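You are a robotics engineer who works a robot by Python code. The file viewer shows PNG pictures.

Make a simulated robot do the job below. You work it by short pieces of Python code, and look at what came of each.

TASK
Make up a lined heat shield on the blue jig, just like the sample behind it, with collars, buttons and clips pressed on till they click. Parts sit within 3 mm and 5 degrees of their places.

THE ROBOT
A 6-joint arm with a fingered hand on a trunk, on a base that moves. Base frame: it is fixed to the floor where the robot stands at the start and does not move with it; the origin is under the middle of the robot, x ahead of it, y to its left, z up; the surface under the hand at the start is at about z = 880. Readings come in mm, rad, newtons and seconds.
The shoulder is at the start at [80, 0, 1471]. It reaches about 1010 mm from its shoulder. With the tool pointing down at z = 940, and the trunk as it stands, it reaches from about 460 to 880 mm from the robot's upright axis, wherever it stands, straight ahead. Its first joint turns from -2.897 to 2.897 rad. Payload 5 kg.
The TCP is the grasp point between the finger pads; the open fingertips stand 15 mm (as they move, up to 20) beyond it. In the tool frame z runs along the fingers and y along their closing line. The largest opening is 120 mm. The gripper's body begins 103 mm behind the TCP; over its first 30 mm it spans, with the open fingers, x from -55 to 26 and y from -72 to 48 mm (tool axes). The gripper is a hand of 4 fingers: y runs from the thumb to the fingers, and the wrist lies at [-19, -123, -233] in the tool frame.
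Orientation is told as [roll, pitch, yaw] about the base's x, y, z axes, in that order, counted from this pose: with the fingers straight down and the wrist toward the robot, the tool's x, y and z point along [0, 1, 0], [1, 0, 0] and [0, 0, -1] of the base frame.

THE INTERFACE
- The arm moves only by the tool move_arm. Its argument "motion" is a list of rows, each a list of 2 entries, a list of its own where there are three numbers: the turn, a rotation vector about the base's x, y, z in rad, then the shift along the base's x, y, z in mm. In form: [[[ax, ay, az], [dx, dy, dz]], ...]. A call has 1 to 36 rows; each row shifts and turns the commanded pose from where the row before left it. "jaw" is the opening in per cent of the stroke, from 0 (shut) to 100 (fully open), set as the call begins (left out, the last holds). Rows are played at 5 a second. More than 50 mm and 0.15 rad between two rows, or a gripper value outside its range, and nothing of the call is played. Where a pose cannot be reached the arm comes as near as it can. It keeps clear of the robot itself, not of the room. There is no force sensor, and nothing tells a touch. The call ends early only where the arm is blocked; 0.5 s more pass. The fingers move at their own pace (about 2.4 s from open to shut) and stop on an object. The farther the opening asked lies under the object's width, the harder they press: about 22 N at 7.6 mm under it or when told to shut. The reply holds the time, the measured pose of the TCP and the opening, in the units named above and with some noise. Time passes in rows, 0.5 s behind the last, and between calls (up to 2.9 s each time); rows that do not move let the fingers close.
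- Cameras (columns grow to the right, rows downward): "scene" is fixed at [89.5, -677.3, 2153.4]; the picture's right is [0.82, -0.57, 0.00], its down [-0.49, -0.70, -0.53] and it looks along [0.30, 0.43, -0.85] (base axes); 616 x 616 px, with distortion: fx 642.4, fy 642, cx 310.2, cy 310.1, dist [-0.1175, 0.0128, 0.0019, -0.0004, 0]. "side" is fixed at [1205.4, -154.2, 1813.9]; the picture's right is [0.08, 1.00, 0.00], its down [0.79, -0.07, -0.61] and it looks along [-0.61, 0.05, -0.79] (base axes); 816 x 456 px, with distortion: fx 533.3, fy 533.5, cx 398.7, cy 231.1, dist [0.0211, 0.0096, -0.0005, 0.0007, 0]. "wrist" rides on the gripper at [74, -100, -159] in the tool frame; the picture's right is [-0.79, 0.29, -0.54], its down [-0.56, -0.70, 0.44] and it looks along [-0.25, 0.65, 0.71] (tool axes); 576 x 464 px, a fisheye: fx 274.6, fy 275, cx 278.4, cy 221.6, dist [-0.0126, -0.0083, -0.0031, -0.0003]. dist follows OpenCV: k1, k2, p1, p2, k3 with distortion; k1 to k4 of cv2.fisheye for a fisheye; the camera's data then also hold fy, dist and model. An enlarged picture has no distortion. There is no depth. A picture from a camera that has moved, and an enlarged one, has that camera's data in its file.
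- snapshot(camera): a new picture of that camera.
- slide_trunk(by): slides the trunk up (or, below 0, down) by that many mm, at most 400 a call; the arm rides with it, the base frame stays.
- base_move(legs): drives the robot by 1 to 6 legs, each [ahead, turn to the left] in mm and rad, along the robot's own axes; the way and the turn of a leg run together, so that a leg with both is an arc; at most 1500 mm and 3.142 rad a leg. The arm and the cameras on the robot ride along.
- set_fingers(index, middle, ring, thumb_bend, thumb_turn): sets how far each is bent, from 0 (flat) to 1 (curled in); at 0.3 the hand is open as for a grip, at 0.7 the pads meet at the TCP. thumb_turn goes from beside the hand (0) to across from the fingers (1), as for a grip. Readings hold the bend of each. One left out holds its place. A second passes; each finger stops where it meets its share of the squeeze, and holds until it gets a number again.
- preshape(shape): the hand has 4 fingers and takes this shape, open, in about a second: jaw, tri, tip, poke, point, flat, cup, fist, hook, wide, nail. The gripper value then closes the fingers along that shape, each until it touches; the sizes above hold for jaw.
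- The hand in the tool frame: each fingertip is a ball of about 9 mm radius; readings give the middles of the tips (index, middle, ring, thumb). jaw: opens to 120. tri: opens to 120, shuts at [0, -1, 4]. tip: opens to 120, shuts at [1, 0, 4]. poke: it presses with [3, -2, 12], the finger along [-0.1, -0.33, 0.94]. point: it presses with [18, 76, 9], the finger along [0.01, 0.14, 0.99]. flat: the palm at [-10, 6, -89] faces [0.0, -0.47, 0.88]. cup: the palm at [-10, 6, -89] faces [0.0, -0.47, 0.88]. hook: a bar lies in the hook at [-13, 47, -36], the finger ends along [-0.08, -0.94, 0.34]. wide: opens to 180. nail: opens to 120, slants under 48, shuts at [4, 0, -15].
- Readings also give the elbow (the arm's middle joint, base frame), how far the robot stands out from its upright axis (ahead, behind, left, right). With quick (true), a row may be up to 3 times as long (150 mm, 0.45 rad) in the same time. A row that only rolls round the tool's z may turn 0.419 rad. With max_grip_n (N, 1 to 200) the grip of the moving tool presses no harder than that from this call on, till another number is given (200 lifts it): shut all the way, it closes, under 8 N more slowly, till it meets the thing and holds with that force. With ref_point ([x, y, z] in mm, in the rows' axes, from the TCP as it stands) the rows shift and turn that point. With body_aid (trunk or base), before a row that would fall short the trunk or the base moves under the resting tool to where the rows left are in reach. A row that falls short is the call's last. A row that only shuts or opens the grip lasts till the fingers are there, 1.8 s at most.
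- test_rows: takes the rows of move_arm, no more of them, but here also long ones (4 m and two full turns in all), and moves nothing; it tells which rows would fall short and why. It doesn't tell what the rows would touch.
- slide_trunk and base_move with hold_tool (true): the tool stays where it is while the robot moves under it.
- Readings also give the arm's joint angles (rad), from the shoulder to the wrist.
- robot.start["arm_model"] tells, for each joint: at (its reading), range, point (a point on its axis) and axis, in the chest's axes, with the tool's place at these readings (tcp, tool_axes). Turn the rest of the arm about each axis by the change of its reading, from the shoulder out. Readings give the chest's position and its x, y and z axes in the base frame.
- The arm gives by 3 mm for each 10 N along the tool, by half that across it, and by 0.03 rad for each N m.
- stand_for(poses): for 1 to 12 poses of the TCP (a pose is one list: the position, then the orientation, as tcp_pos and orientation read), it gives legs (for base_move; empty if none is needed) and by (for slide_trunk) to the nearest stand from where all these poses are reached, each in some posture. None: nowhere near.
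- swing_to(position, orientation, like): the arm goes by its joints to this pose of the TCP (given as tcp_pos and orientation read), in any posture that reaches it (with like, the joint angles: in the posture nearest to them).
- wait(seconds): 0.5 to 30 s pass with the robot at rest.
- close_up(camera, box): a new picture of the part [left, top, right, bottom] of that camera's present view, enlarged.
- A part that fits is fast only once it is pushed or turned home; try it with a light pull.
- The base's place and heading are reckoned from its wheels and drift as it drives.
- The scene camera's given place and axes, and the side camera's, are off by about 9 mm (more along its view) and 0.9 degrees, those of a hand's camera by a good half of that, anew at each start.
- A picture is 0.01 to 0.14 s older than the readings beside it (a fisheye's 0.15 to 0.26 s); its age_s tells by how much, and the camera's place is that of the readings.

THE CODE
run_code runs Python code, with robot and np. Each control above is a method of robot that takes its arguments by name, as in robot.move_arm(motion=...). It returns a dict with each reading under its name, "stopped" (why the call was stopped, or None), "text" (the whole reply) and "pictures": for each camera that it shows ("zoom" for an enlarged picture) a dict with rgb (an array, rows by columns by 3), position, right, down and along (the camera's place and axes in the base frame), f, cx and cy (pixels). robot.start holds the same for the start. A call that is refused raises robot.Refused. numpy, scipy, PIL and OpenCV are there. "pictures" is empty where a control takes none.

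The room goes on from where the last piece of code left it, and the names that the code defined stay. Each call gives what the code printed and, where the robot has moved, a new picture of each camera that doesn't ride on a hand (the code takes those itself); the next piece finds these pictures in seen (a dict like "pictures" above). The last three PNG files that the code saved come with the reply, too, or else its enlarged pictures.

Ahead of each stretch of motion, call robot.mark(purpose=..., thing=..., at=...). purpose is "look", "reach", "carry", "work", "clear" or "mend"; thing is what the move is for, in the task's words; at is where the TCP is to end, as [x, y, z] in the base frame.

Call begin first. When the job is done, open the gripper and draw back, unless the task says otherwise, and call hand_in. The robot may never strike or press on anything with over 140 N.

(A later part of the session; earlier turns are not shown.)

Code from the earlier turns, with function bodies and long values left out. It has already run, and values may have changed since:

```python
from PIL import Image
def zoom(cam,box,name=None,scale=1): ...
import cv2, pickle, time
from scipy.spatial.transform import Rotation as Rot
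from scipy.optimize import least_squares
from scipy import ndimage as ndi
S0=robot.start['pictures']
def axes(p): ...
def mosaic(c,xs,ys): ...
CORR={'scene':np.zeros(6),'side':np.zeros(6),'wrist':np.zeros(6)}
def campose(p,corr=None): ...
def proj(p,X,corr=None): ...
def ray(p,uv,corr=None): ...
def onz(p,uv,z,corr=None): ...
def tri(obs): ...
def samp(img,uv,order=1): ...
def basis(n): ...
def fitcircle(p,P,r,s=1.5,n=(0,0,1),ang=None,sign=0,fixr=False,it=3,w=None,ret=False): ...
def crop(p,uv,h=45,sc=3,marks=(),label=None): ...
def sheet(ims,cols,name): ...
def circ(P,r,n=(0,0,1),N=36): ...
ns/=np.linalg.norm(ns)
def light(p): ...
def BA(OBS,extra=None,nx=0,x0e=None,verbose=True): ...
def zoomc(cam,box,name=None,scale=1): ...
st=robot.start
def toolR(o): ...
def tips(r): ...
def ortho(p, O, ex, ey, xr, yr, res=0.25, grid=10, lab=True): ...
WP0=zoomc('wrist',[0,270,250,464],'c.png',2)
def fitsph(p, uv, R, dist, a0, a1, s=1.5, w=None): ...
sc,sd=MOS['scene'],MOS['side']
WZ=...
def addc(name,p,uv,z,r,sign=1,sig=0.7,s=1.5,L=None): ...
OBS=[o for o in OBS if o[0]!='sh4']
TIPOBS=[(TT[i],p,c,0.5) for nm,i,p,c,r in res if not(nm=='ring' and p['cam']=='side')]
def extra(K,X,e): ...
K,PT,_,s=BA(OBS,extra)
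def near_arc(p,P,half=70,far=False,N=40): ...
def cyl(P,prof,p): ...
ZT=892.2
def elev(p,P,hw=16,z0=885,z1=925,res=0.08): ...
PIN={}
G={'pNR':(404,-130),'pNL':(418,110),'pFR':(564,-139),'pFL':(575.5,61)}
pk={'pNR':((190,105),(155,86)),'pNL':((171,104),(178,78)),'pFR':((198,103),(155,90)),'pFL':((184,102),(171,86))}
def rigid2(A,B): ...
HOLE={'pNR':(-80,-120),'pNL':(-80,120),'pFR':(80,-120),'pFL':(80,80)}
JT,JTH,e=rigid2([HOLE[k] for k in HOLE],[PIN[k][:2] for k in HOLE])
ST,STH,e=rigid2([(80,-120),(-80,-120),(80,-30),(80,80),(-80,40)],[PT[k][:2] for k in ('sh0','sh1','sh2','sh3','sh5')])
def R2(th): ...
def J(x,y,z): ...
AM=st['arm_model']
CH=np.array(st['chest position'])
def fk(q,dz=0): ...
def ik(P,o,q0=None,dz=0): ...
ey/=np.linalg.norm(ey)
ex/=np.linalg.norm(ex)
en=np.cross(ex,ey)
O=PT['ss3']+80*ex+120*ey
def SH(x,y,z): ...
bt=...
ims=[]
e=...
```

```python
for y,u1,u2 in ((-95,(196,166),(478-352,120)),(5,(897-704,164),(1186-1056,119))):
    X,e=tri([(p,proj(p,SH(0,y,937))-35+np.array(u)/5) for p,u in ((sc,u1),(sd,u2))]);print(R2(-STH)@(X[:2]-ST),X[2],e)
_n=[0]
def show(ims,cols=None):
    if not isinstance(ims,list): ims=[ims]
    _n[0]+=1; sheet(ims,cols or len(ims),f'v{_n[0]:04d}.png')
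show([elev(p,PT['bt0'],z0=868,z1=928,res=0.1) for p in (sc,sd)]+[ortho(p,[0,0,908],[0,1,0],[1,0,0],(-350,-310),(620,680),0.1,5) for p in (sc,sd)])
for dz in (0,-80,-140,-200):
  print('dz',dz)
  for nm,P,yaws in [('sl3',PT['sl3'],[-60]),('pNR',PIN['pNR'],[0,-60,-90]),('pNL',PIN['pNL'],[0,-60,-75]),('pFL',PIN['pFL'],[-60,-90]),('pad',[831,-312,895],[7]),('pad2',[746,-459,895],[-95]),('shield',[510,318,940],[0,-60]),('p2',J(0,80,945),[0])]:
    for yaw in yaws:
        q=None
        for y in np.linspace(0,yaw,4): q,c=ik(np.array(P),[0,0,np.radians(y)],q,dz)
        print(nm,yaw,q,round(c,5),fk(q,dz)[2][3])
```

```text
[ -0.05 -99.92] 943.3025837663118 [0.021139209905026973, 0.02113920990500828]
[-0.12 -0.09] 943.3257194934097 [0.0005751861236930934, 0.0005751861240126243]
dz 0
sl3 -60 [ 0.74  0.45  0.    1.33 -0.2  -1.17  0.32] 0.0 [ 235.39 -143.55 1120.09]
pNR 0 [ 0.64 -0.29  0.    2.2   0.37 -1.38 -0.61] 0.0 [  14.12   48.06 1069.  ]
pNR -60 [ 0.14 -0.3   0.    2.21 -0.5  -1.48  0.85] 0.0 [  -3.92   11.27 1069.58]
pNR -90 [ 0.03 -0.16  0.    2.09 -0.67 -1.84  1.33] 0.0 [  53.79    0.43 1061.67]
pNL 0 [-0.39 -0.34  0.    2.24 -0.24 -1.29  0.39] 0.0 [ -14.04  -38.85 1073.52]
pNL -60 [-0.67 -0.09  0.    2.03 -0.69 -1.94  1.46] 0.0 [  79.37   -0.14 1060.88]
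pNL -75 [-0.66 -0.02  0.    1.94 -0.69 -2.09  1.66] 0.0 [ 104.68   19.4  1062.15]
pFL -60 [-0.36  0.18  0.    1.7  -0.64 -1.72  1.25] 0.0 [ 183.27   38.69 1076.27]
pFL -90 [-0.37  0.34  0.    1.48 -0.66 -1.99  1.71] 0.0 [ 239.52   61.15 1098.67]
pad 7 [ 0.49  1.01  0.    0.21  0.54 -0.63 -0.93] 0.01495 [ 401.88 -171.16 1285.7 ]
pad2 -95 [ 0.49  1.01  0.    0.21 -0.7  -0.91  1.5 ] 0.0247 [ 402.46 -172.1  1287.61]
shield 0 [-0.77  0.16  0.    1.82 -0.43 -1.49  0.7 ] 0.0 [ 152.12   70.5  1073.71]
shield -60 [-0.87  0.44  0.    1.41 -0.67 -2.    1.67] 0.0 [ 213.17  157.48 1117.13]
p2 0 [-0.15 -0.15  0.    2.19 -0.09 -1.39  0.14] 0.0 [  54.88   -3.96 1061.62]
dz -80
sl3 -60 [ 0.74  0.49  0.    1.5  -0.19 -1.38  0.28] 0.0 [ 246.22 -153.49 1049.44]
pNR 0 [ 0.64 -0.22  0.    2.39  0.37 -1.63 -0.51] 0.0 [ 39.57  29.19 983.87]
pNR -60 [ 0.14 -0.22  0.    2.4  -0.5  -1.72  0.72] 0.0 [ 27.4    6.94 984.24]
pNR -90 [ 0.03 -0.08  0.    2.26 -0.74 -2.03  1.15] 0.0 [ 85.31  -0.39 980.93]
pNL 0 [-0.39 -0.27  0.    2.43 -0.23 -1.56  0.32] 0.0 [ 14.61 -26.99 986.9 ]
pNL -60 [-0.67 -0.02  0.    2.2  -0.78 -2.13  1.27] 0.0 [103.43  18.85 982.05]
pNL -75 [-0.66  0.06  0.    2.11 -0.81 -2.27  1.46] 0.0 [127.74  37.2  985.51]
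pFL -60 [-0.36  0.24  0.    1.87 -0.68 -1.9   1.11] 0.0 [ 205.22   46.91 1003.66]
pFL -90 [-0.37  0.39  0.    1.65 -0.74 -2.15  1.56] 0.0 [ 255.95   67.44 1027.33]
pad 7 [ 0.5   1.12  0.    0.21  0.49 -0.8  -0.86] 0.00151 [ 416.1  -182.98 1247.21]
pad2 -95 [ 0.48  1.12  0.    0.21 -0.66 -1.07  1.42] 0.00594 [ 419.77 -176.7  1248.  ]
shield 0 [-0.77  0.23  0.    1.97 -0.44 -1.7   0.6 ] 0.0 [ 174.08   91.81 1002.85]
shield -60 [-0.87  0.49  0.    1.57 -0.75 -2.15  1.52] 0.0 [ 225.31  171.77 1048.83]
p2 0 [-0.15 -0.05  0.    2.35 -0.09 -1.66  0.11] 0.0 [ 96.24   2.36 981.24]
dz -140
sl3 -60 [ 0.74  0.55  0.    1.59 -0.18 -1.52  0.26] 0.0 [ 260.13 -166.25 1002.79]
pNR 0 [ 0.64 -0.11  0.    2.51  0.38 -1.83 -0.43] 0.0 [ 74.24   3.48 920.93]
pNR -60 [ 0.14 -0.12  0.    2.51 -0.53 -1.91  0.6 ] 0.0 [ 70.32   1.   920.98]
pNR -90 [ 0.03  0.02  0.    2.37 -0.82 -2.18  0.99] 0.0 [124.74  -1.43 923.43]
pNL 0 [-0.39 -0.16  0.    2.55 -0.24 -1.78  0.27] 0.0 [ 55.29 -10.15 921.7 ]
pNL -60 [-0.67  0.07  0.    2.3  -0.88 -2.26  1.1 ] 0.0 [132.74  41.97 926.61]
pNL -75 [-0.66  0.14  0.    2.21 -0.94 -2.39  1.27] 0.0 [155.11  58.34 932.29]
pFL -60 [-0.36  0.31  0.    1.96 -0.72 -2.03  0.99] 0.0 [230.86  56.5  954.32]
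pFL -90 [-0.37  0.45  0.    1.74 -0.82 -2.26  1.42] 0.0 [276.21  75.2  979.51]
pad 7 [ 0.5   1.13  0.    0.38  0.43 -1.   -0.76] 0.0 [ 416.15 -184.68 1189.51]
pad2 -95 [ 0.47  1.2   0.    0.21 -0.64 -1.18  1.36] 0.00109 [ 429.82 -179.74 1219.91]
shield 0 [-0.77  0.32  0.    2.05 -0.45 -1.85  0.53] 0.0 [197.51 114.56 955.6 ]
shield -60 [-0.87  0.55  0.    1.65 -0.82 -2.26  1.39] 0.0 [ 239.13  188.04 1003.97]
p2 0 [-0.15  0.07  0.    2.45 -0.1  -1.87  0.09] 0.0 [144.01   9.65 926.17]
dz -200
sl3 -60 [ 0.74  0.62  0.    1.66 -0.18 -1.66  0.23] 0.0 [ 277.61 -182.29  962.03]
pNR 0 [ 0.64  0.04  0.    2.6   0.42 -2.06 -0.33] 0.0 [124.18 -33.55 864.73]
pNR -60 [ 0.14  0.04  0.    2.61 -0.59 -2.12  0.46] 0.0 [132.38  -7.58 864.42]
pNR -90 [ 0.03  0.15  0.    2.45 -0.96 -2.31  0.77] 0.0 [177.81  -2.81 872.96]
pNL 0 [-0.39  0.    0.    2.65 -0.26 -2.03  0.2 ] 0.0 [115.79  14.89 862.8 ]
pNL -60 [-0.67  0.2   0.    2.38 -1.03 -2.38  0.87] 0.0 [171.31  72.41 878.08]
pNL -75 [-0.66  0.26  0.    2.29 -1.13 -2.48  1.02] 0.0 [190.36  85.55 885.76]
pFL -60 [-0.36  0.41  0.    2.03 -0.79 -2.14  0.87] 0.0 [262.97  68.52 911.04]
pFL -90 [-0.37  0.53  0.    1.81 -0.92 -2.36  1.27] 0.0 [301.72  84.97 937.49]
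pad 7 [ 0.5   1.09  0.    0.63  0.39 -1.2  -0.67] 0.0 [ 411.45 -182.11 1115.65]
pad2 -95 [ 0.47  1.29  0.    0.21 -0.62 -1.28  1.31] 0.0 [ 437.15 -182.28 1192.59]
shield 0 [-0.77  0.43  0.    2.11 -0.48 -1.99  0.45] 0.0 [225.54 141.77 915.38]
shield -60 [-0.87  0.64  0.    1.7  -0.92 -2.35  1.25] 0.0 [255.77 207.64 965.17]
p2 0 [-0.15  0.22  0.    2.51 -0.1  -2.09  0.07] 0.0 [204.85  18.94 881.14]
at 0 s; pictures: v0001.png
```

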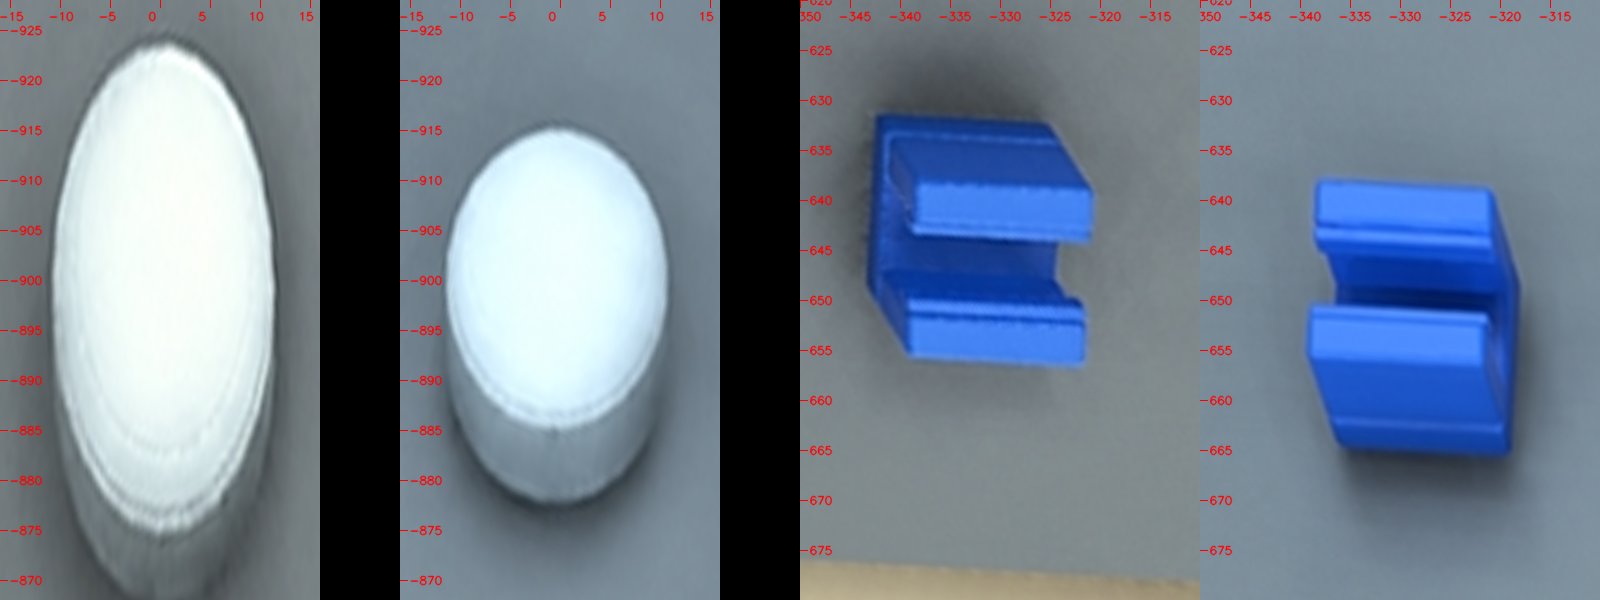

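```python
from scipy.interpolate import PchipInterpolator
CMD={'p':np.array(st['tcp_pos'],float),'R':Rot.identity()}
LAST={'r':st};LOG=[]
def rd(r,quiet=False):
    LAST['r']=r; LOG.append((r['clock'],CMD['p'].copy(),CMD['R'].as_euler('xyz'),r['tcp_pos'],r['orientation'],r['fingertips'],r['width'],r.get('joint angles')))
    if not quiet:
        print('t',r['clock'],'stop',r['stopped'],'tcp',r['tcp_pos'],'meas-cmd',np.array(r['tcp_pos'])-CMD['p'],'ori',r['orientation'],'w',r['width'],'chestz',r['chest position'][2])
        print('   tips',r['fingertips'],'bend',r['bend'])
    return r
def yawR(y): return y if isinstance(y,Rot) else Rot.from_euler('z',y,degrees=True)
def rows_to(Ps,Rs):
    rows=[];p=CMD['p'];R=CMD['R']
    for P,Q in zip(Ps,Rs):
        rows.append([[float(v) for v in (Q*R.inv()).as_rotvec()],[float(v) for v in P-p]]);p=P;R=Q
    return rows
def plan(way,yaw=None,vmax=45,acc=14,vend=6,v0=8,blend=25,turn=(0.08,0.9)):
    # rounded polyline through way points, trapezoid speed (mm per row)
    W=[CMD['p']]+[np.array(w,float) for w in way]; pts=[W[0]]
    for i in range(1,len(W)-1):
        a=W[i-1]-W[i];b=W[i+1]-W[i];la,lb=np.linalg.norm(a),np.linalg.norm(b)
        if la<1e-6 or lb<1e-6: continue
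        bl=blend[i-1] if isinstance(blend,(list,tuple)) else (blend,blend)
        A=W[i]+a/la*min(bl[0],la*(0.5 if i>1 else 0.9));B=W[i]+b/lb*min(bl[1],lb*(0.5 if i<len(W)-2 else 0.9))
        for t in np.linspace(0,1,20): pts.append((1-t)**2*A+2*t*(1-t)*W[i]+t*t*B)
    pts.append(W[-1]);pts=np.array(pts);s=np.r_[0,np.cumsum(np.linalg.norm(np.diff(pts,axis=0),axis=1))];L=s[-1]
    R1=CMD['R'] if yaw is None else yawR(yaw); dr=(R1*CMD['R'].inv()).as_rotvec()
    for vm in np.linspace(vmax,0.5,90):
        for n in range(1,200):
            v=np.minimum(np.minimum(v0+acc*np.arange(n),vend+acc*np.arange(n)[::-1]),vm)
            if v.sum()>=L: break
        u=np.cumsum(v)/v.sum()
        w=np.clip((u-turn[0])/(turn[1]-turn[0]),0,1)
        if np.abs(np.diff(np.r_[0,w])).max()*np.linalg.norm(dr)<0.14: break
    Ps=np.stack([np.interp(u*L,s,pts[:,k]) for k in range(3)],1); Rs=[Rot.from_rotvec(dr*x)*CMD['R'] for x in w]
    return Ps,Rs
def play(Ps,Rs,jaw=None,grip=None,hold=0,test=True,quiet=False):
    rows=rows_to(Ps,Rs)+[[[0,0,0],[0,0,0]]]*hold
    assert len(rows)<=36,len(rows)
    if test and len(rows)>4:
        t=robot.test_rows(motion=rows)['text']
        if not TESTOK(t): print(t); raise RuntimeError('rows fall short')
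    kw={}
    if jaw is not None: kw['jaw']=float(jaw)
    if grip is not None: kw['max_grip_n']=grip
    r=robot.move_arm(motion=rows,**kw)
    if len(Ps): CMD['p']=np.array(Ps[-1]);CMD['R']=Rs[-1]
    if r['stopped']: print('STOPPED',r['text'])
    return rd(r,quiet)
def go(way,yaw=None,jaw=None,grip=None,hold=0,quiet=False,**k): return play(*plan(way,yaw,**k),jaw=jaw,grip=grip,hold=hold,quiet=quiet)
def mark(purpose,thing,at): robot.mark(purpose=purpose,thing=thing,at=[float(round(v,1)) for v in at])
T=PT['sl1'].copy();T[2]=965
Ps,Rs=plan([[T[0],T[1],1050],T],-50,blend=[(250,70)])
print(len(Ps),Ps)
t=robot.test_rows(motion=rows_to(Ps,Rs));print(t)
for z in (915,940,970): print(ik(J(-80,120,z),[0,0,np.radians(-50)])[0])
mark('reach','brass sleeve 1',[T[0],T[1],917])
r=rd(robot.preshape(shape='tip'))
```

```text
17 [[ 659.87  260.5  1112.32]
 [ 654.3   239.58 1109.9 ]
 [ 645.19  205.36 1105.93]
 [ 633.79  162.59 1100.97]
 [ 622.39  119.81 1096.01]
 [ 611.     77.03 1091.06]
 [ 599.6    34.26 1086.1 ]
 [ 588.2    -8.52 1081.14]
 [ 576.81  -51.28 1076.08]
 [ 565.45  -93.93 1070.08]
 [ 554.15 -136.33 1062.44]
 [ 542.98 -178.27 1052.46]
 [ 532.09 -219.14 1038.58]
 [ 522.08 -256.7  1017.18]
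 [ 517.03 -275.64  990.56]
 [ 516.61 -277.25  970.94]
 [ 516.61 -277.25  965.  ]]
{'stopped': None, 'text': 'every row is in reach\nfingertips at the last pose, as now bent (base frame): [[567.0, -324.0, 961.0], [551.0, -338.0, 960.0], [534.0, -353.0, 965.0], [473.0, -224.0, 963.0]]', 'every row is in reach': '', 'fingertips at the last pose, as now bent (base frame)': [[567.0, -324.0, 961.0], [551.0, -338.0, 960.0], [534.0, -353.0, 965.0], [473.0, -224.0, 963.0]], 'pictures': {}}
[-0.66 -0.15  0.    2.09 -0.67 -1.84  1.31]
[-0.66 -0.13  0.    2.14 -0.69 -1.9   1.26]
[-0.66 -0.1   0.    2.21 -0.71 -1.97  1.2 ]
t 0.9 stop None tcp [661.7, 268.0, 1113.3] meas-cmd [-0.2 -0.1  0.1] ori [-0.001, 0.0, 0.0] w 116.1 chestz 1469.7
   tips [[-0.2, 64.1, 4.5], [-11.5, -3.2, -49.9], [-33.4, -8.0, -63.5], [0.8, -70.5, 2.3]] bend [0.32, 0.9, 0.94, 0.3, 0.97]
at 1 s; pictures: scene, side
```

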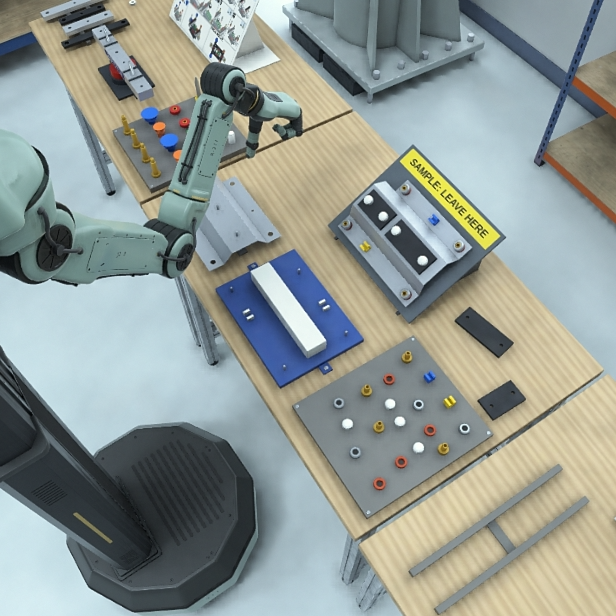

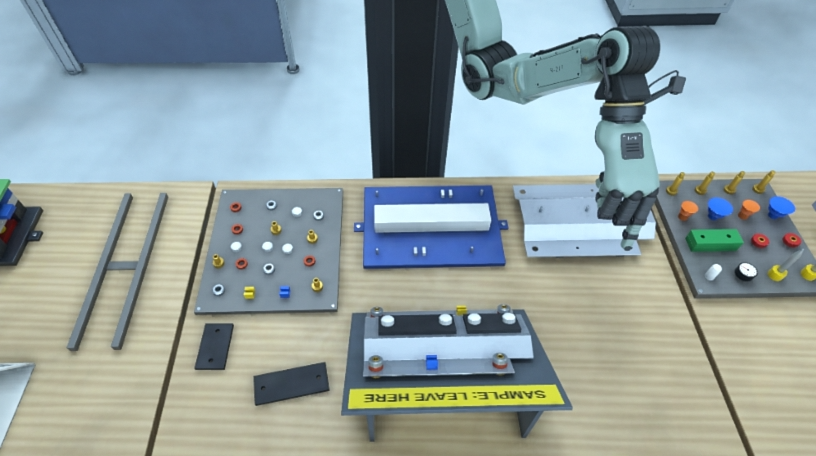

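```python
TESTOK=lambda t:t.startswith('every row is in reach')
T[2]=945
r=go([[T[0],T[1],1040],T],-50,jaw=21,blend=[(250,70)])
def rawpic(cam):
    if cam!='wrist': return dict(light(S0[cam]),cam=cam)
    p=robot.snapshot(camera='wrist')['pictures']['wrist'];p['cam']='wrist';return p
def zat(cam,X,size=None,raw=None):
    raw=raw or rawpic(cam); u,v=proj(raw,X)
    W,H={'scene':(616,616),'side':(816,456),'wrist':(576,464)}[cam]
    w,h={'scene':(102,102),'side':(136,76),'wrist':(110,88)}[cam]
    if size: h=h*size;w=w*size
    l=np.clip(u-w/2,0,W-w);t=np.clip(v-h/2,0,H-h)
    return zoomc(cam,[l,t,l+w,t+h])
def look(X,wsize=1.0,cams=('scene','side','wrist')):
    return {c:zat(c,X,wsize if c=='wrist' else None) for c in cams}
def drawon(p,marks,sc=1):
    im=p['rgb'].copy()
    if sc!=1: im=cv2.resize(im,None,fx=sc,fy=sc,interpolation=cv2.INTER_CUBIC)
    for X,col in marks:
        for m in np.atleast_2d(proj(p,X)):
            q=(m+0.5)*sc-0.5
            if np.all(np.abs(q)<3000): cv2.circle(im,(int(round(q[0]*16)),int(round(q[1]*16))),12,col,-1,cv2.LINE_AA,4)
    return im
def tipmarks(p,r=None):
    t=tips(r or LAST['r']);C=campose(p)[1]
    return [(circ(t[0],8.65,t[0]-C),(255,0,0)),(circ(t[3],9.8,t[3]-C),(255,0,0))]
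V=look(PT['sl1']+[0,0,8],1.3)
show([drawon(p,tipmarks(p)+[(circ(PT['sl1'],3.7),(0,255,0))]) for p in V.values()])
```

```text
t 5.0 stop None tcp [517.3, -276.3, 945.5] meas-cmd [0.69 0.95 0.5 ] ori [0.001, 0.002, -0.87] w 25.2 chestz 1469.7
   tips [[0.8, 21.1, 4.6], [-10.3, -4.1, -55.7], [-33.1, -8.0, -65.5], [-0.3, -22.5, 3.6]] bend [0.61, 0.93, 0.95, 0.62, 1.0]
at 5 s; pictures: scene, side
```

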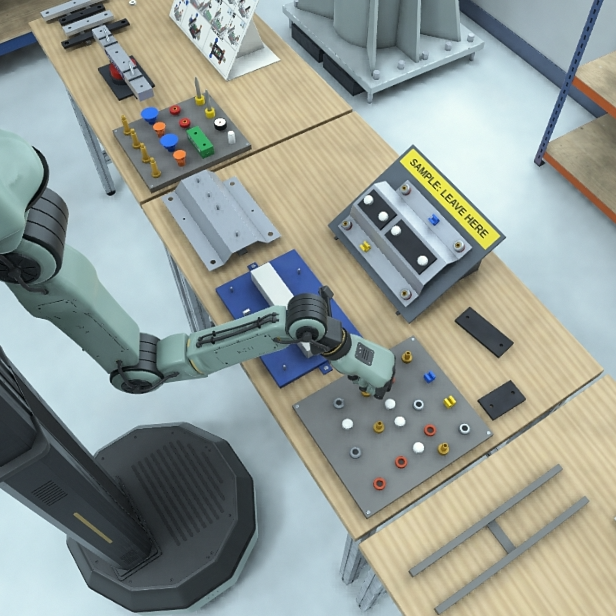

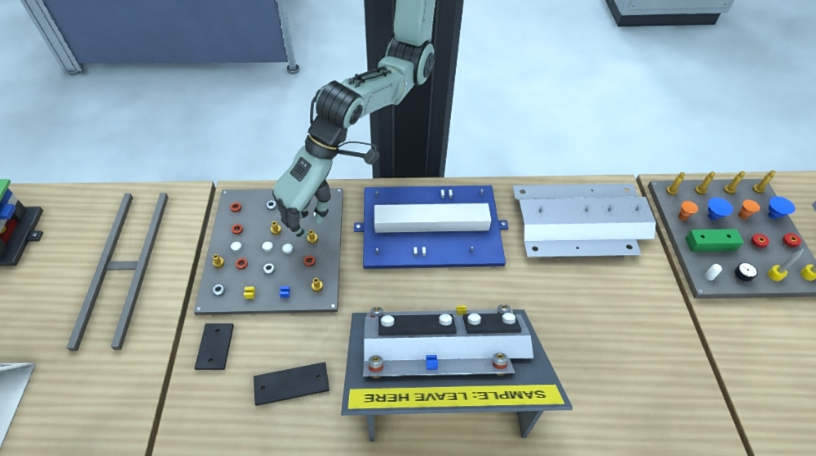

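```python
def show(ims,cols=None):
    if not isinstance(ims,list): ims=[ims]
    _n[0]+=1; cols=cols or len(ims); rows=[]
    for i in range(0,len(ims),cols):
        g=ims[i:i+cols];h=max(a.shape[0] for a in g);rows.append(np.concatenate([np.pad(a,((0,h-a.shape[0]),(0,0),(0,0))) for a in g],1))
    w=max(a.shape[1] for a in rows);S=np.concatenate([np.pad(a,((0,0),(0,w-a.shape[1]),(0,0))) for a in rows],0)
    k=min(1,1800/S.shape[1],1500/S.shape[0])
    if k<1: S=cv2.resize(S,None,fx=k,fy=k,interpolation=cv2.INTER_AREA)
    Image.fromarray(S).save(f'v{_n[0]:04d}.png')
show([drawon(p,tipmarks(p)+[(circ(PT['sl1'],3.7),(0,255,0))],1.3) for p in (V['side'],V['wrist'])])
show(drawon(V['scene'],tipmarks(V['scene'])+[(circ(PT['sl1'],3.7),(0,255,0))]))
W1=rawpic('wrist');show(drawon(W1,[(np.array([PT[k] for k in PT]),(0,255,0))],2))
```

```text
at 5 s; pictures: v0003.png, v0004.png, v0005.png
```

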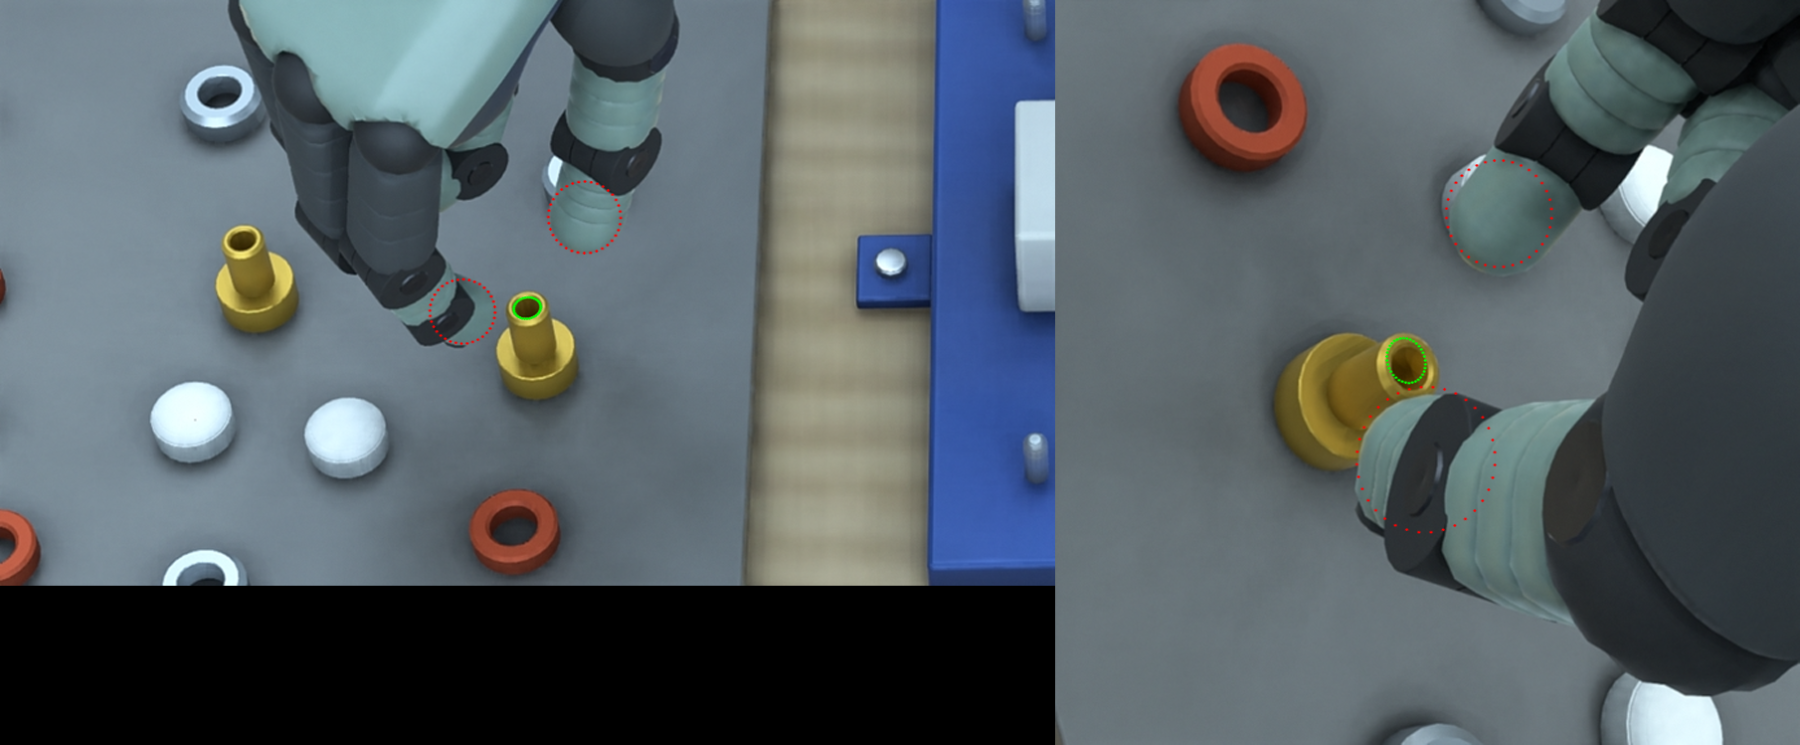

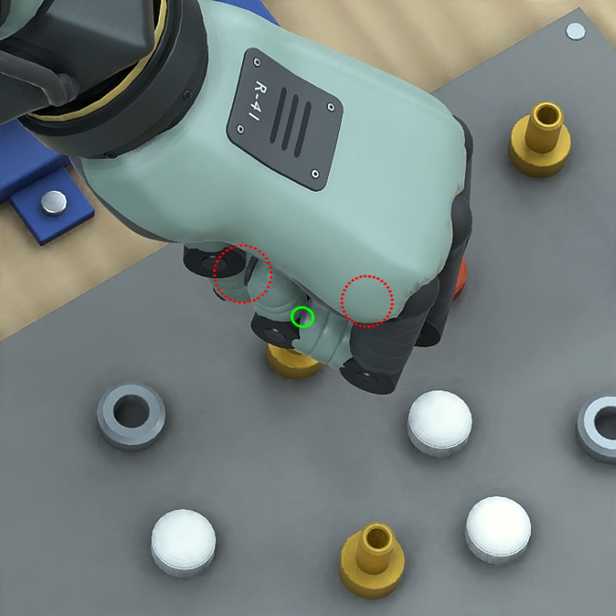

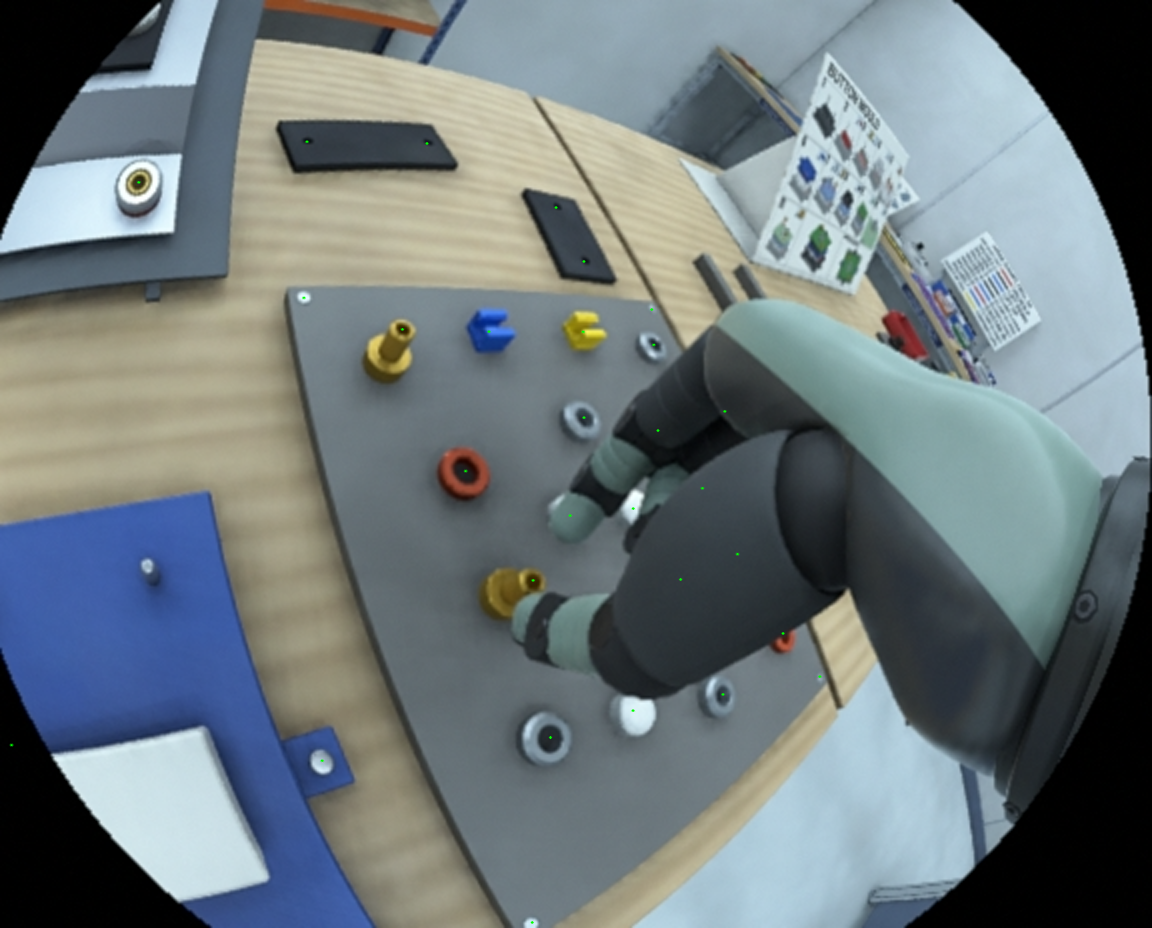

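```python
for i in range(3):
    r_=robot.snapshot(camera='wrist');print(r_['text'][:200].replace('\n',' | '),list(r_['pictures']['wrist']['position']),list(r_['pictures']['wrist']['along']))
RAD={'ts':(3.3,-1),'js':(4.4,-1),'sl':(3.7,1),'rg':(6.55,1),'co':(6.3,1),'ph':(4,0),'sh':(6.7,1),'ss':(3.5,1)}
def wobs(names,raw):
    ims=[]
    for k in names:
        p=zat('wrist',PT[k],0.9,raw); r0,sg=RAD[k[:2]]; n=ns if k[:2]=='ss' else (0,0,1)
        P,rr,e,pts=fitcircle(p,PT[k],r0,1.0,n=n,sign=sg,ret=True); print(k,P-PT[k],round(rr,2),round(e,2))
        d=np.linalg.norm(P-p['position'])
        OBS.append((k,light(p),proj(p,P),max(0.15*p['f']/d,0.7))); ims.append(crop(p,proj(p,P),60,2,[(proj(p,pts),(0,255,0))],k))
    return ims
show(wobs(['ts1','ts0','js1','sl0','sl1','co0','co1','ph0','ph2','ph3','ss3'],W1),6)
```

```text
taken [np.float64(507.5), np.float64(-151.6), np.float64(1104.8)] [np.float64(0.2263), np.float64(-0.6623), np.float64(-0.7143)]
taken [np.float64(507.5), np.float64(-151.6), np.float64(1104.8)] [np.float64(0.2263), np.float64(-0.6623), np.float64(-0.7143)]
taken [np.float64(507.5), np.float64(-151.6), np.float64(1104.8)] [np.float64(0.2263), np.float64(-0.6623), np.float64(-0.7143)]
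ts1 [-0.31 -0.52  0.  ] 3.41 0.05
ts0 [-1.07  0.58  0.  ] 3.22 0.05
js1 [-0.84  0.13  0.  ] 4.41 0.1
sl0 [-0.49 -0.84  0.  ] 4.14 0.01
sl1 [-1.39 -0.03  0.  ] 3.58 0.02
co0 [-1.14  0.24  0.  ] 6.3 0.01
co1 [-1.01 -1.11  0.  ] 6.32 0.05
ph0 [ 0.62 -1.29  0.  ] 4.09 0.05
ph2 [ 0.21 -1.05  0.  ] 4.96 0.08
ph3 [-0.48  0.07  0.  ] 3.85 0.3
ss3 [-0.16 -0.09 -0.1 ] 4.05 0.04
at 5 s; pictures: v0006.png
```

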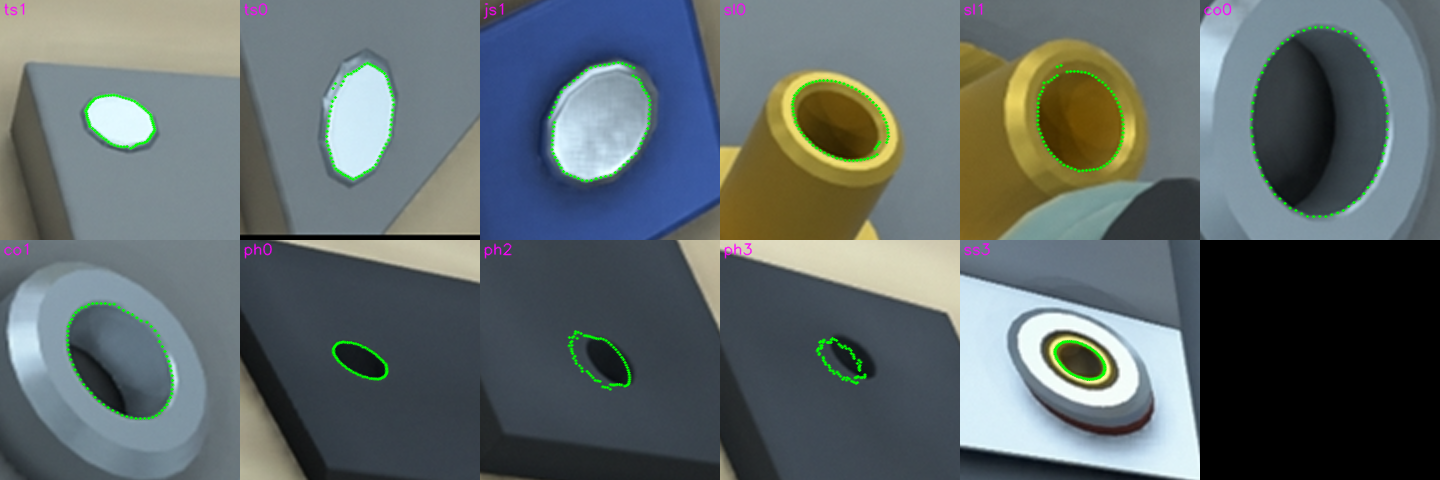

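```python
OBS=[o for i,o in enumerate(OBS) if not(i>=len(OBS)-11 and o[0] in('ph2','ph3','sl1'))]
def tipfit(p,i,a0,a1,r=None):
    t=tips(r or LAST['r'])[i];d=np.linalg.norm(t-campose(p)[1]);c,rr,e,pts=fitsph(p,proj(p,t),8.65 if i==0 else 9.7,d,a0,a1,s=1.6)
    print('tip',i,p['cam'],(c-proj(p,t))*d/p['f'],round(rr,2),round(e,2));return t,c,crop(p,c,70,2.5,[(pts,(0,255,0))])
ims=[]
for p,i,a0,a1 in ((V['wrist'],0,20,190),(V['side'],3,10,170),(V['side'],0,-50,80)):
    t,c,im=tipfit(p,i,a0,a1);TIPOBS.append((t,light(p),c,0.5));ims.append(im)
show(ims)
PTold=dict(PT)
K,P2,_,s=BA(OBS,extra); CORR.update(K)
print(extra(K,P2,0))
for n in ('sl1','sl3','js0','js1','sh3','ph1'): print(n,P2[n],P2[n]-PT[n])
for o in OBS:
    if o[1]['cam']=='wrist': print(o[0],(proj(o[1],P2[o[0]])-o[2])*np.linalg.norm(P2[o[0]]-o[1]['position'])/o[1]['f'],end='; ')
```

```text
tip 0 wrist [0.53 0.54] 9.12 0.06
tip 3 side [0.31 0.38] 9.61 0.05
tip 0 side [0.5  0.08] 8.54 0.08
cost 26.710993390635693 n 229
scene [ 0.18  0.95 -5.98] [1.63 2.39 5.62]
side [ 7.56 -4.94  4.62] [ -0.36  -6.77 -12.81]
wrist [ 2.47 -0.65  5.62] [-2.78 -3.64  4.17]
[ 0.13  0.04  0.17  0.23  0.13 -0.05 -0.17 -0.06 -2.25  0.89 -1.   -1.28  1.05  0.39  1.16 -0.45  0.96 -0.12  0.77  1.86 -0.49 -0.7   1.83  0.59 -0.64 -0.33
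 -0.29  0.55 -0.6   1.23]
sl1 [ 515.84 -277.41  921.22] [-0.77 -0.16  0.15]
sl3 [ 563.5  -470.75  921.22] [-1.02 -0.25  0.14]
js0 [500.2  145.87 888.09] [-0.17 -0.09  0.15]
js1 [ 482.08 -177.79  888.08] [-0.55 -0.15  0.15]
sh3 [594.09 393.81 902.07] [-0.13 -0.12  0.09]
ph1 [ 836.45 -362.43  888.22] [-0.92 -0.64  0.02]
sh3 [ 0.05 -0.06]; sh2 [ 0.01 -0.02]; sh0 [0.17 0.06]; sh5 [-0.3  -0.41]; sh1 [-0.29 -0.26]; js0 [-0.42  0.18]; co0 [-1.53  1.18]; co2 [0.32 9.49]; co1 [-0.31  2.15]; ts1 [0.04 0.04]; ts0 [ 0.06 -0.1 ]; js1 [-0.    0.03]; sl0 [-0.12  0.05]; co0 [0.09 0.01]; co1 [-0.07 -0.01]; ph0 [-0.17 -0.12]; ss3 [ 0.06 -0.26];
at 5 s; pictures: v0007.png
```

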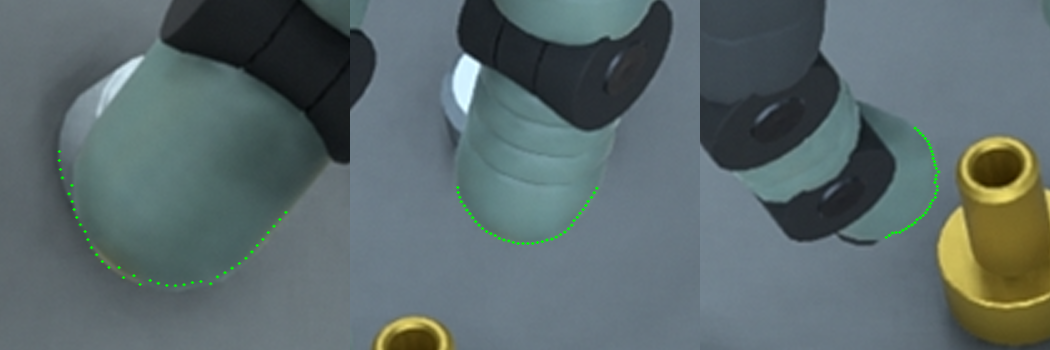

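```python
OBS=[o for o in OBS if not(o[1] is WZ[5])]
TIPOBS.pop(-3)
def recal():
    global JT,JTH,ST,STH,ZT
    K,P2,_,s=BA(OBS,extra); CORR.update(K); PT.update(P2)
    for k,g in G.items(): PIN[k]=tri(PINOBS[k])[0]
    JT,JTH,e=rigid2([HOLE[k] for k in HOLE],[PIN[k][:2] for k in HOLE])
    ST,STH,e=rigid2([(80,-120),(-80,-120),(80,-30),(80,80),(-80,40)],[PT[k][:2] for k in ('sh0','sh1','sh2','sh3','sh5')])
    ZT=PT['co0'][2]-9;print('jig',JT,np.degrees(JTH),'shield',ST,np.degrees(STH),'ZT',ZT)
PINOBS={k:[(p,proj(p,PIN[k])) for p in (sc,sd)] for k in PIN}
# those were made under the former correction: redo with it
_K=dict(CORR)
CORR.update({'scene':np.array([-0.43e-3,1.03e-3,-4.53e-3,2.08,3.02,6.29]),'side':np.array([7.48e-3,-3.89e-3,5.63e-3,1.04,-6.19,-12.91])})
PINOBS={k:[(p,proj(p,PIN[k])) for p in (sc,sd)] for k in PIN}
CORR.update(_K)
recal(); print(PT['sl1'])
def err(): return np.array(LAST['r']['tcp_pos'])-CMD['p']
T=np.r_[PT['sl1'][:2],ZT+25.3]
r=go([T-err()],v0=8,acc=6,vend=3)
r=play([],[],jaw=0,grip=12,hold=1)
V=look(PT['sl1']+[0,0,-8],1.0,('side','wrist'))
show([drawon(p,tipmarks(p)+[(circ(PT['sl1'],3.7),(0,255,0)),(circ(PT['sl1']-[0,0,19],11),(0,255,0))],1.3) for p in V.values()])
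```

```text
cost 23.326162172705942 n 221
scene [-0.28  0.52 -5.78] [1.02 3.1  5.62]
side [ 7.56 -4.71  4.48] [ -0.14  -6.81 -12.85]
wrist [1.68 0.26 5.34] [-2.45 -3.37  4.19]
jig [490.95 -15.97] -3.2547078786077877 shield [509.74 318.48] -3.194485407605886 ZT 892.4187734525824
[ 515.78 -277.47  921.25]
t 6.2 stop None tcp [515.4, -277.4, 916.8] meas-cmd [ 0.31  1.02 -0.42] ori [0.001, 0.002, -0.87] w 25.2 chestz 1469.7
   tips [[0.8, 21.1, 4.6], [-10.3, -4.1, -55.7], [-33.1, -8.0, -65.5], [-0.3, -22.5, 3.6]] bend [0.61, 0.93, 0.95, 0.62, 1.0]
t 7.5 stop None tcp [515.5, -277.4, 917.0] meas-cmd [ 0.41  1.02 -0.22] ori [0.001, 0.002, -0.87] w 7.2 chestz 1469.7
   tips [[1.5, 12.8, 4.6], [-11.5, -3.2, -57.8], [-33.6, -8.1, -67.9], [0.2, -12.1, 3.1]] bend [0.66, 0.94, 0.97, 0.69, 1.0]
at 8 s; pictures: scene, side, v0008.png
```

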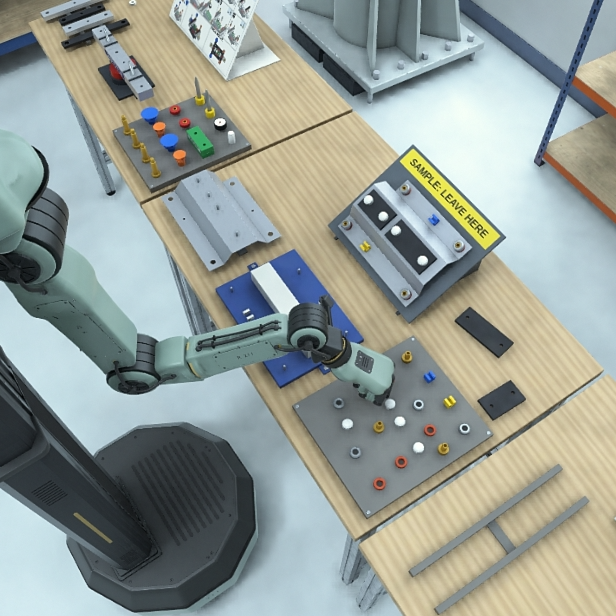

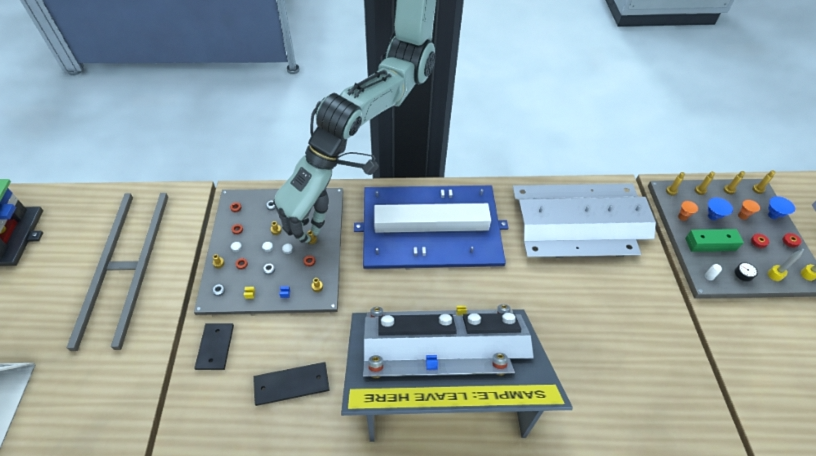

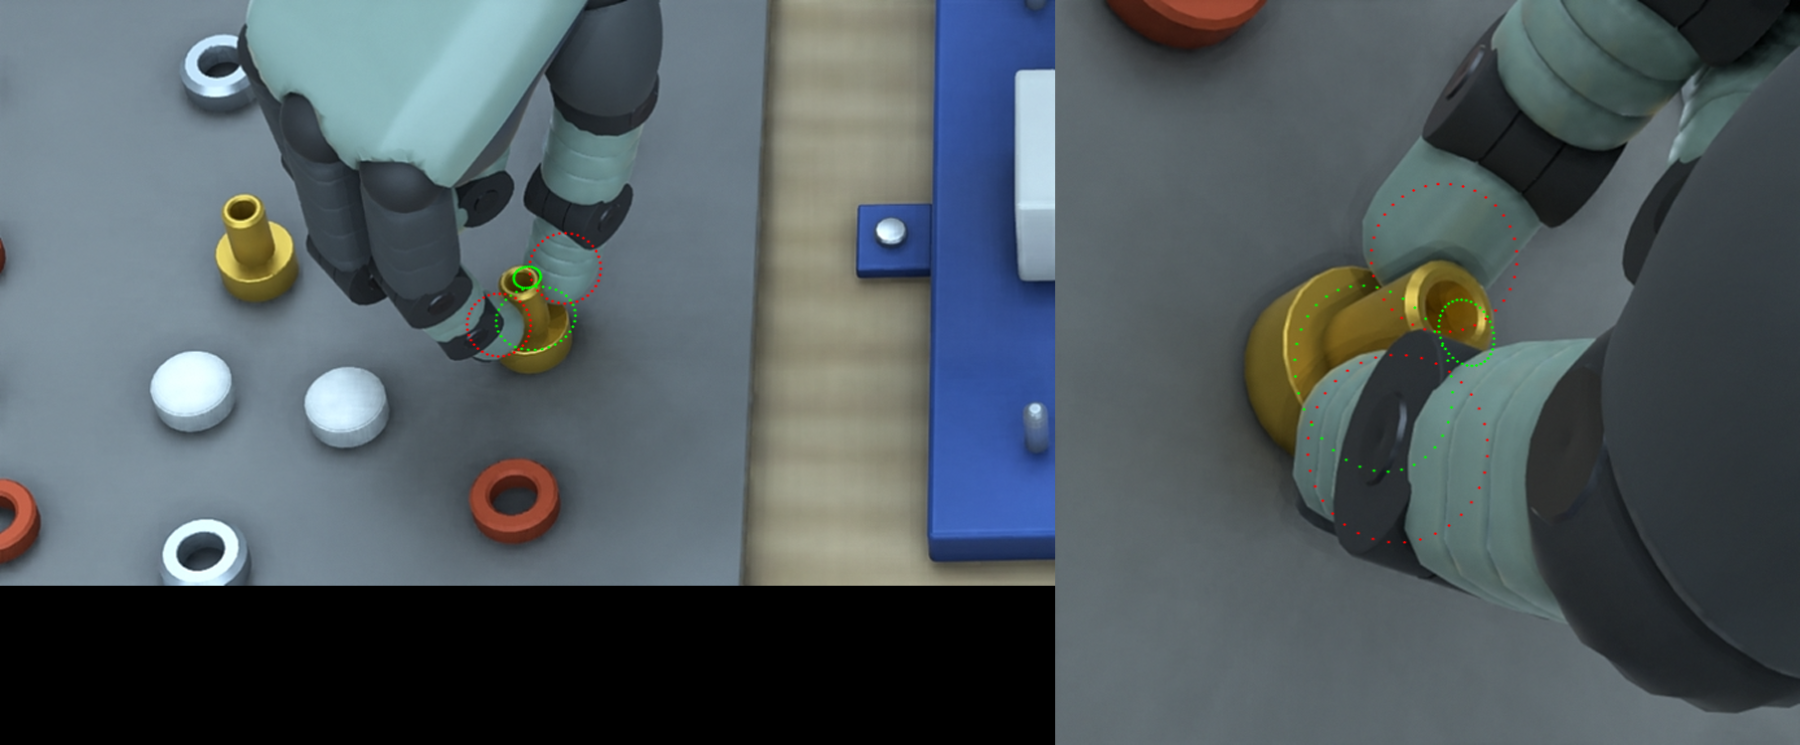

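```python
from matplotlib.path import Path as MPath
```

```text
Traceback (most recent call last):
  File "code25", line 2, in <module>
    from matplotlib.path import Path as MPath
ModuleNotFoundError: No module named 'matplotlib'
at 8 s; pictures: none, as the robot has not moved
```

```python
# profiles: polygon in (r,h), h=0 at the underside; 'c' = circles used as edges, 'l' = cylinder sides (r,h0,h1)
MODELS={
 'sleeve':dict(poly=[(3.5,0),(11,0),(11,9.6),(10.6,10),(5.9,10),(5.9,28),(5.1,29),(4.1,29),(3.5,28.4)],c=[(11,0.2),(10.8,9.8),(5.9,28),(5.1,29),(3.5,28.4)],l=[(11,1,9),(5.9,12,27)]),
 'ring':dict(poly=[(6.5,0),(12,0),(12,6.2),(11.2,7),(7.3,7),(6.5,6.2)],c=[(11.8,0.4),(12,6.2),(6.5,6.2),(6.5,0.7)],l=[(12,1,6)]),
 'collar':dict(poly=[(6.3,0),(12,0),(12,7),(10,9),(6.3,9)],c=[(11.9,0.2),(12,7),(10,9),(6.3,9)],l=[(12,1,6.5)]),
 'button':dict(poly=[(0,0),(11,0),(11,8),(9,9.8),(5,11.5),(0,12)],c=[(11,0.1),(11,8)],l=[(11,1,7.5)]),
}
def solid(m):
    if 'img' not in m:
        im=np.zeros((700,400),np.uint8);cv2.fillPoly(im,[np.array([(r*20,h*20) for r,h in m['poly']],np.int32)],1);m['img']=cv2.erode(im,np.ones((3,3),np.uint8))
        if m['poly'][0][0]==0: m['img'][:,:2]=m['img'][:,3:4]
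    return m['img']
def partcolor(kind,I):
    R,G,B=I[...,0],I[...,1],I[...,2]
    if kind=='sleeve': return (R>B*1.45+6)&(G>B*1.25+4)&(G>0.6*R)
    if kind=='ring': return (R>G*1.5+6)
    if kind=='clipY': return (R>B*1.6+10)&(G>B*1.5+10)
    if kind=='clipB': return (B>R*1.9+10)
    if kind=='button': return (B>=G*0.96)&(G>95)
    if kind=='collar': return (B>=G*1.02)&(G>45)
def isfinger(I):
    R,G,B=I[...,0],I[...,1],I[...,2]
    return ((G>R*1.12+2)&(G>=B*0.97))
def contour(m,Rm,t,C):
    c=Rm.T@(C-t); P=[];Tn=[];In=[]
    for r,h in m['c']:
        a=np.linspace(0,2*np.pi,int(r*7)+16,endpoint=False);u=np.stack([np.cos(a),np.sin(a),0*a],1)
        P.append(u*r+[0,0,h]);Tn.append(np.stack([-np.sin(a),np.cos(a),0*a],1))
    a0=np.arctan2(c[1],c[0]);d=np.hypot(c[0],c[1])
    for r,h0,h1 in m['l']:
        for s in(1,-1):
            a=a0+s*np.arccos(r/d);hh=np.arange(h0,h1,1.0);P.append(np.stack([r*np.cos(a)+0*hh,r*np.sin(a)+0*hh,hh],1));Tn.append(np.tile([0,0,1.],(len(hh),1)))
    P=np.concatenate(P);Tn=np.concatenate(Tn);v=c-P;v/=np.linalg.norm(v,axis=1,keepdims=True)
    Q=P[:,None]+v[:,None]*np.arange(0.5,40,0.4)[None,:,None];ri=(np.hypot(Q[...,0],Q[...,1])*20).astype(int);hi=(Q[...,2]*20).astype(int)
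    ok=(ri<400)&(hi>=0)&(hi<700);S=solid(m);hit=(S[np.clip(hi,0,699),np.clip(ri,0,399)]>0)&ok
    vis=~hit.any(1);return P[vis],Tn[vis]
def poseR(x): return Rot.from_rotvec([x[3],x[4],0]).as_matrix()@(Rot.from_euler('z',x[5]).as_matrix() if len(x)>5 else np.eye(3))
def fitpart(kind,pics,x0,sig=(3,3,3,0.15,0.15),search=(2.5,1.8,1.2,0.8,0.5,0.4),verbose=True,contourf=None,colorf=None):
    m=MODELS[kind];x=np.array(x0,float);x0=x.copy();sig=np.array(sig,float);cf=contourf or m.get('cf',contour)
    for s in search:
        D=[]
        for p in pics:
            C=campose(p)[1];Rm=poseR(x);P,Tn=cf(m,Rm,x[:3],C);X=P@Rm.T+x[:3];uv=proj(p,X);tn=proj(p,X+0.1*Tn@Rm.T)-uv
            tn/=np.linalg.norm(tn,axis=1,keepdims=True)+1e-9;nn=np.stack([-tn[:,1],tn[:,0]],1);ppm=p['f']/np.linalg.norm(x[:3]-C)
            tt=np.arange(-s-1,s+1.01,0.04);I=samp(p['rgb'],uv[:,None]+nn[:,None]*(tt*ppm)[None,:,None])
            g=np.linalg.norm(ndi.gaussian_filter1d(I,max(0.9/ppm,0.1)/0.04,axis=1,order=1),axis=-1)/0.04/ppm
            pk=(g>=np.roll(g,1,1))&(g>=np.roll(g,-1,1))&(np.abs(tt)<=s)[None]
            sc_=np.where(pk,np.minimum(g,14)*np.exp(-0.5*(tt/(0.7*s))**2)[None],0);k=sc_.argmax(1);ii=np.arange(len(k));o=int(0.7/0.04)
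            A=I[ii,np.clip(k-o,0,len(tt)-1)];B=I[ii,np.clip(k+o,0,len(tt)-1)]
            pc=colorf or (lambda I:partcolor(kind,I))
            H,W=p['rgb'].shape[:2]
            ok=(g[ii,k]>2.5)&(sc_.max(1)>0)&(pc(A)|pc(B))&~isfinger(A)&~isfinger(B)&(uv[:,0]>3)&(uv[:,1]>3)&(uv[:,0]<W-3)&(uv[:,1]<H-3)
            D.append((p,P[ok],(uv+nn*(tt[k]*ppm)[:,None])[ok],nn[ok],ppm))
        def f(x,pr=True):
            Rm=poseR(x);o=[((proj(p,P@Rm.T+x[:3])-q)*nn).sum(1)/ppm/0.15 for p,P,q,nn,ppm in D]
            return np.concatenate(o)
        for _ in range(4):
            r0=f(x);w=1/np.sqrt(1+(r0/max(1,s*2.5))**2)*0.5
            so=least_squares(lambda x:np.r_[f(x)*w,(x-x0)/sig],x,max_nfev=5);x=so.x
    r0=f(x)*0.15;cov=np.linalg.inv(so.jac.T@so.jac)
    if verbose: print(kind,'pos',x[:3],'tilt deg',np.degrees(x[3:]),'n',[len(d[1]) for d in D],'inl',int((np.abs(r0)<0.2).sum()),'med',round(float(np.median(np.abs(r0))),2),'sd',np.sqrt(np.diag(cov))[:3],np.degrees(np.sqrt(np.diag(cov))[3:]))
    return x,D
def showfit(kind,x,D,h=24,extra_=[],ret=False):
    m=MODELS[kind];ims=[]
    for p,P,q,nn,ppm in D:
        Rm=poseR(x);Pa,_=m.get('cf',contour)(m,Rm,x[:3],campose(p)[1]);Xa=Pa@Rm.T+x[:3];c=proj(p,Xa.mean(0))
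        ims.append(crop(p,c,h*ppm,290/(h*ppm),[(proj(p,Xa),(255,0,255)),(proj(p,P@Rm.T+x[:3]),(0,255,0))]+[(proj(p,X),col) for X,col in extra_]))
    if ret: return ims
    show(ims)
x,D=fitpart('sleeve',[V['wrist'],V['side']],[517.5,-278,ZT,0,0]);showfit('sleeve',x,D)
x2,D2=fitpart('sleeve',[sc,sd],np.r_[PT['sl0'][:2],ZT,0,0]);showfit('sleeve',x2,D2);print(PT['sl0'],ZT)
```

```text
sleeve pos [ 518.63 -277.66  893.19] tilt deg [ 0.75 -2.16] n [112, 82] inl 103 med 0.19 sd [0.07 0.12 0.1 ] [0.27 0.22]
sleeve pos [ 636.76 -265.92  892.53] tilt deg [0.04 0.07] n [272, 286] inl 493 med 0.08 sd [0.05 0.04 0.04] [0.11 0.13]
[ 636.99 -265.93  921.27] 892.4187734525824
at 8 s; pictures: v0009.png, v0010.png
```

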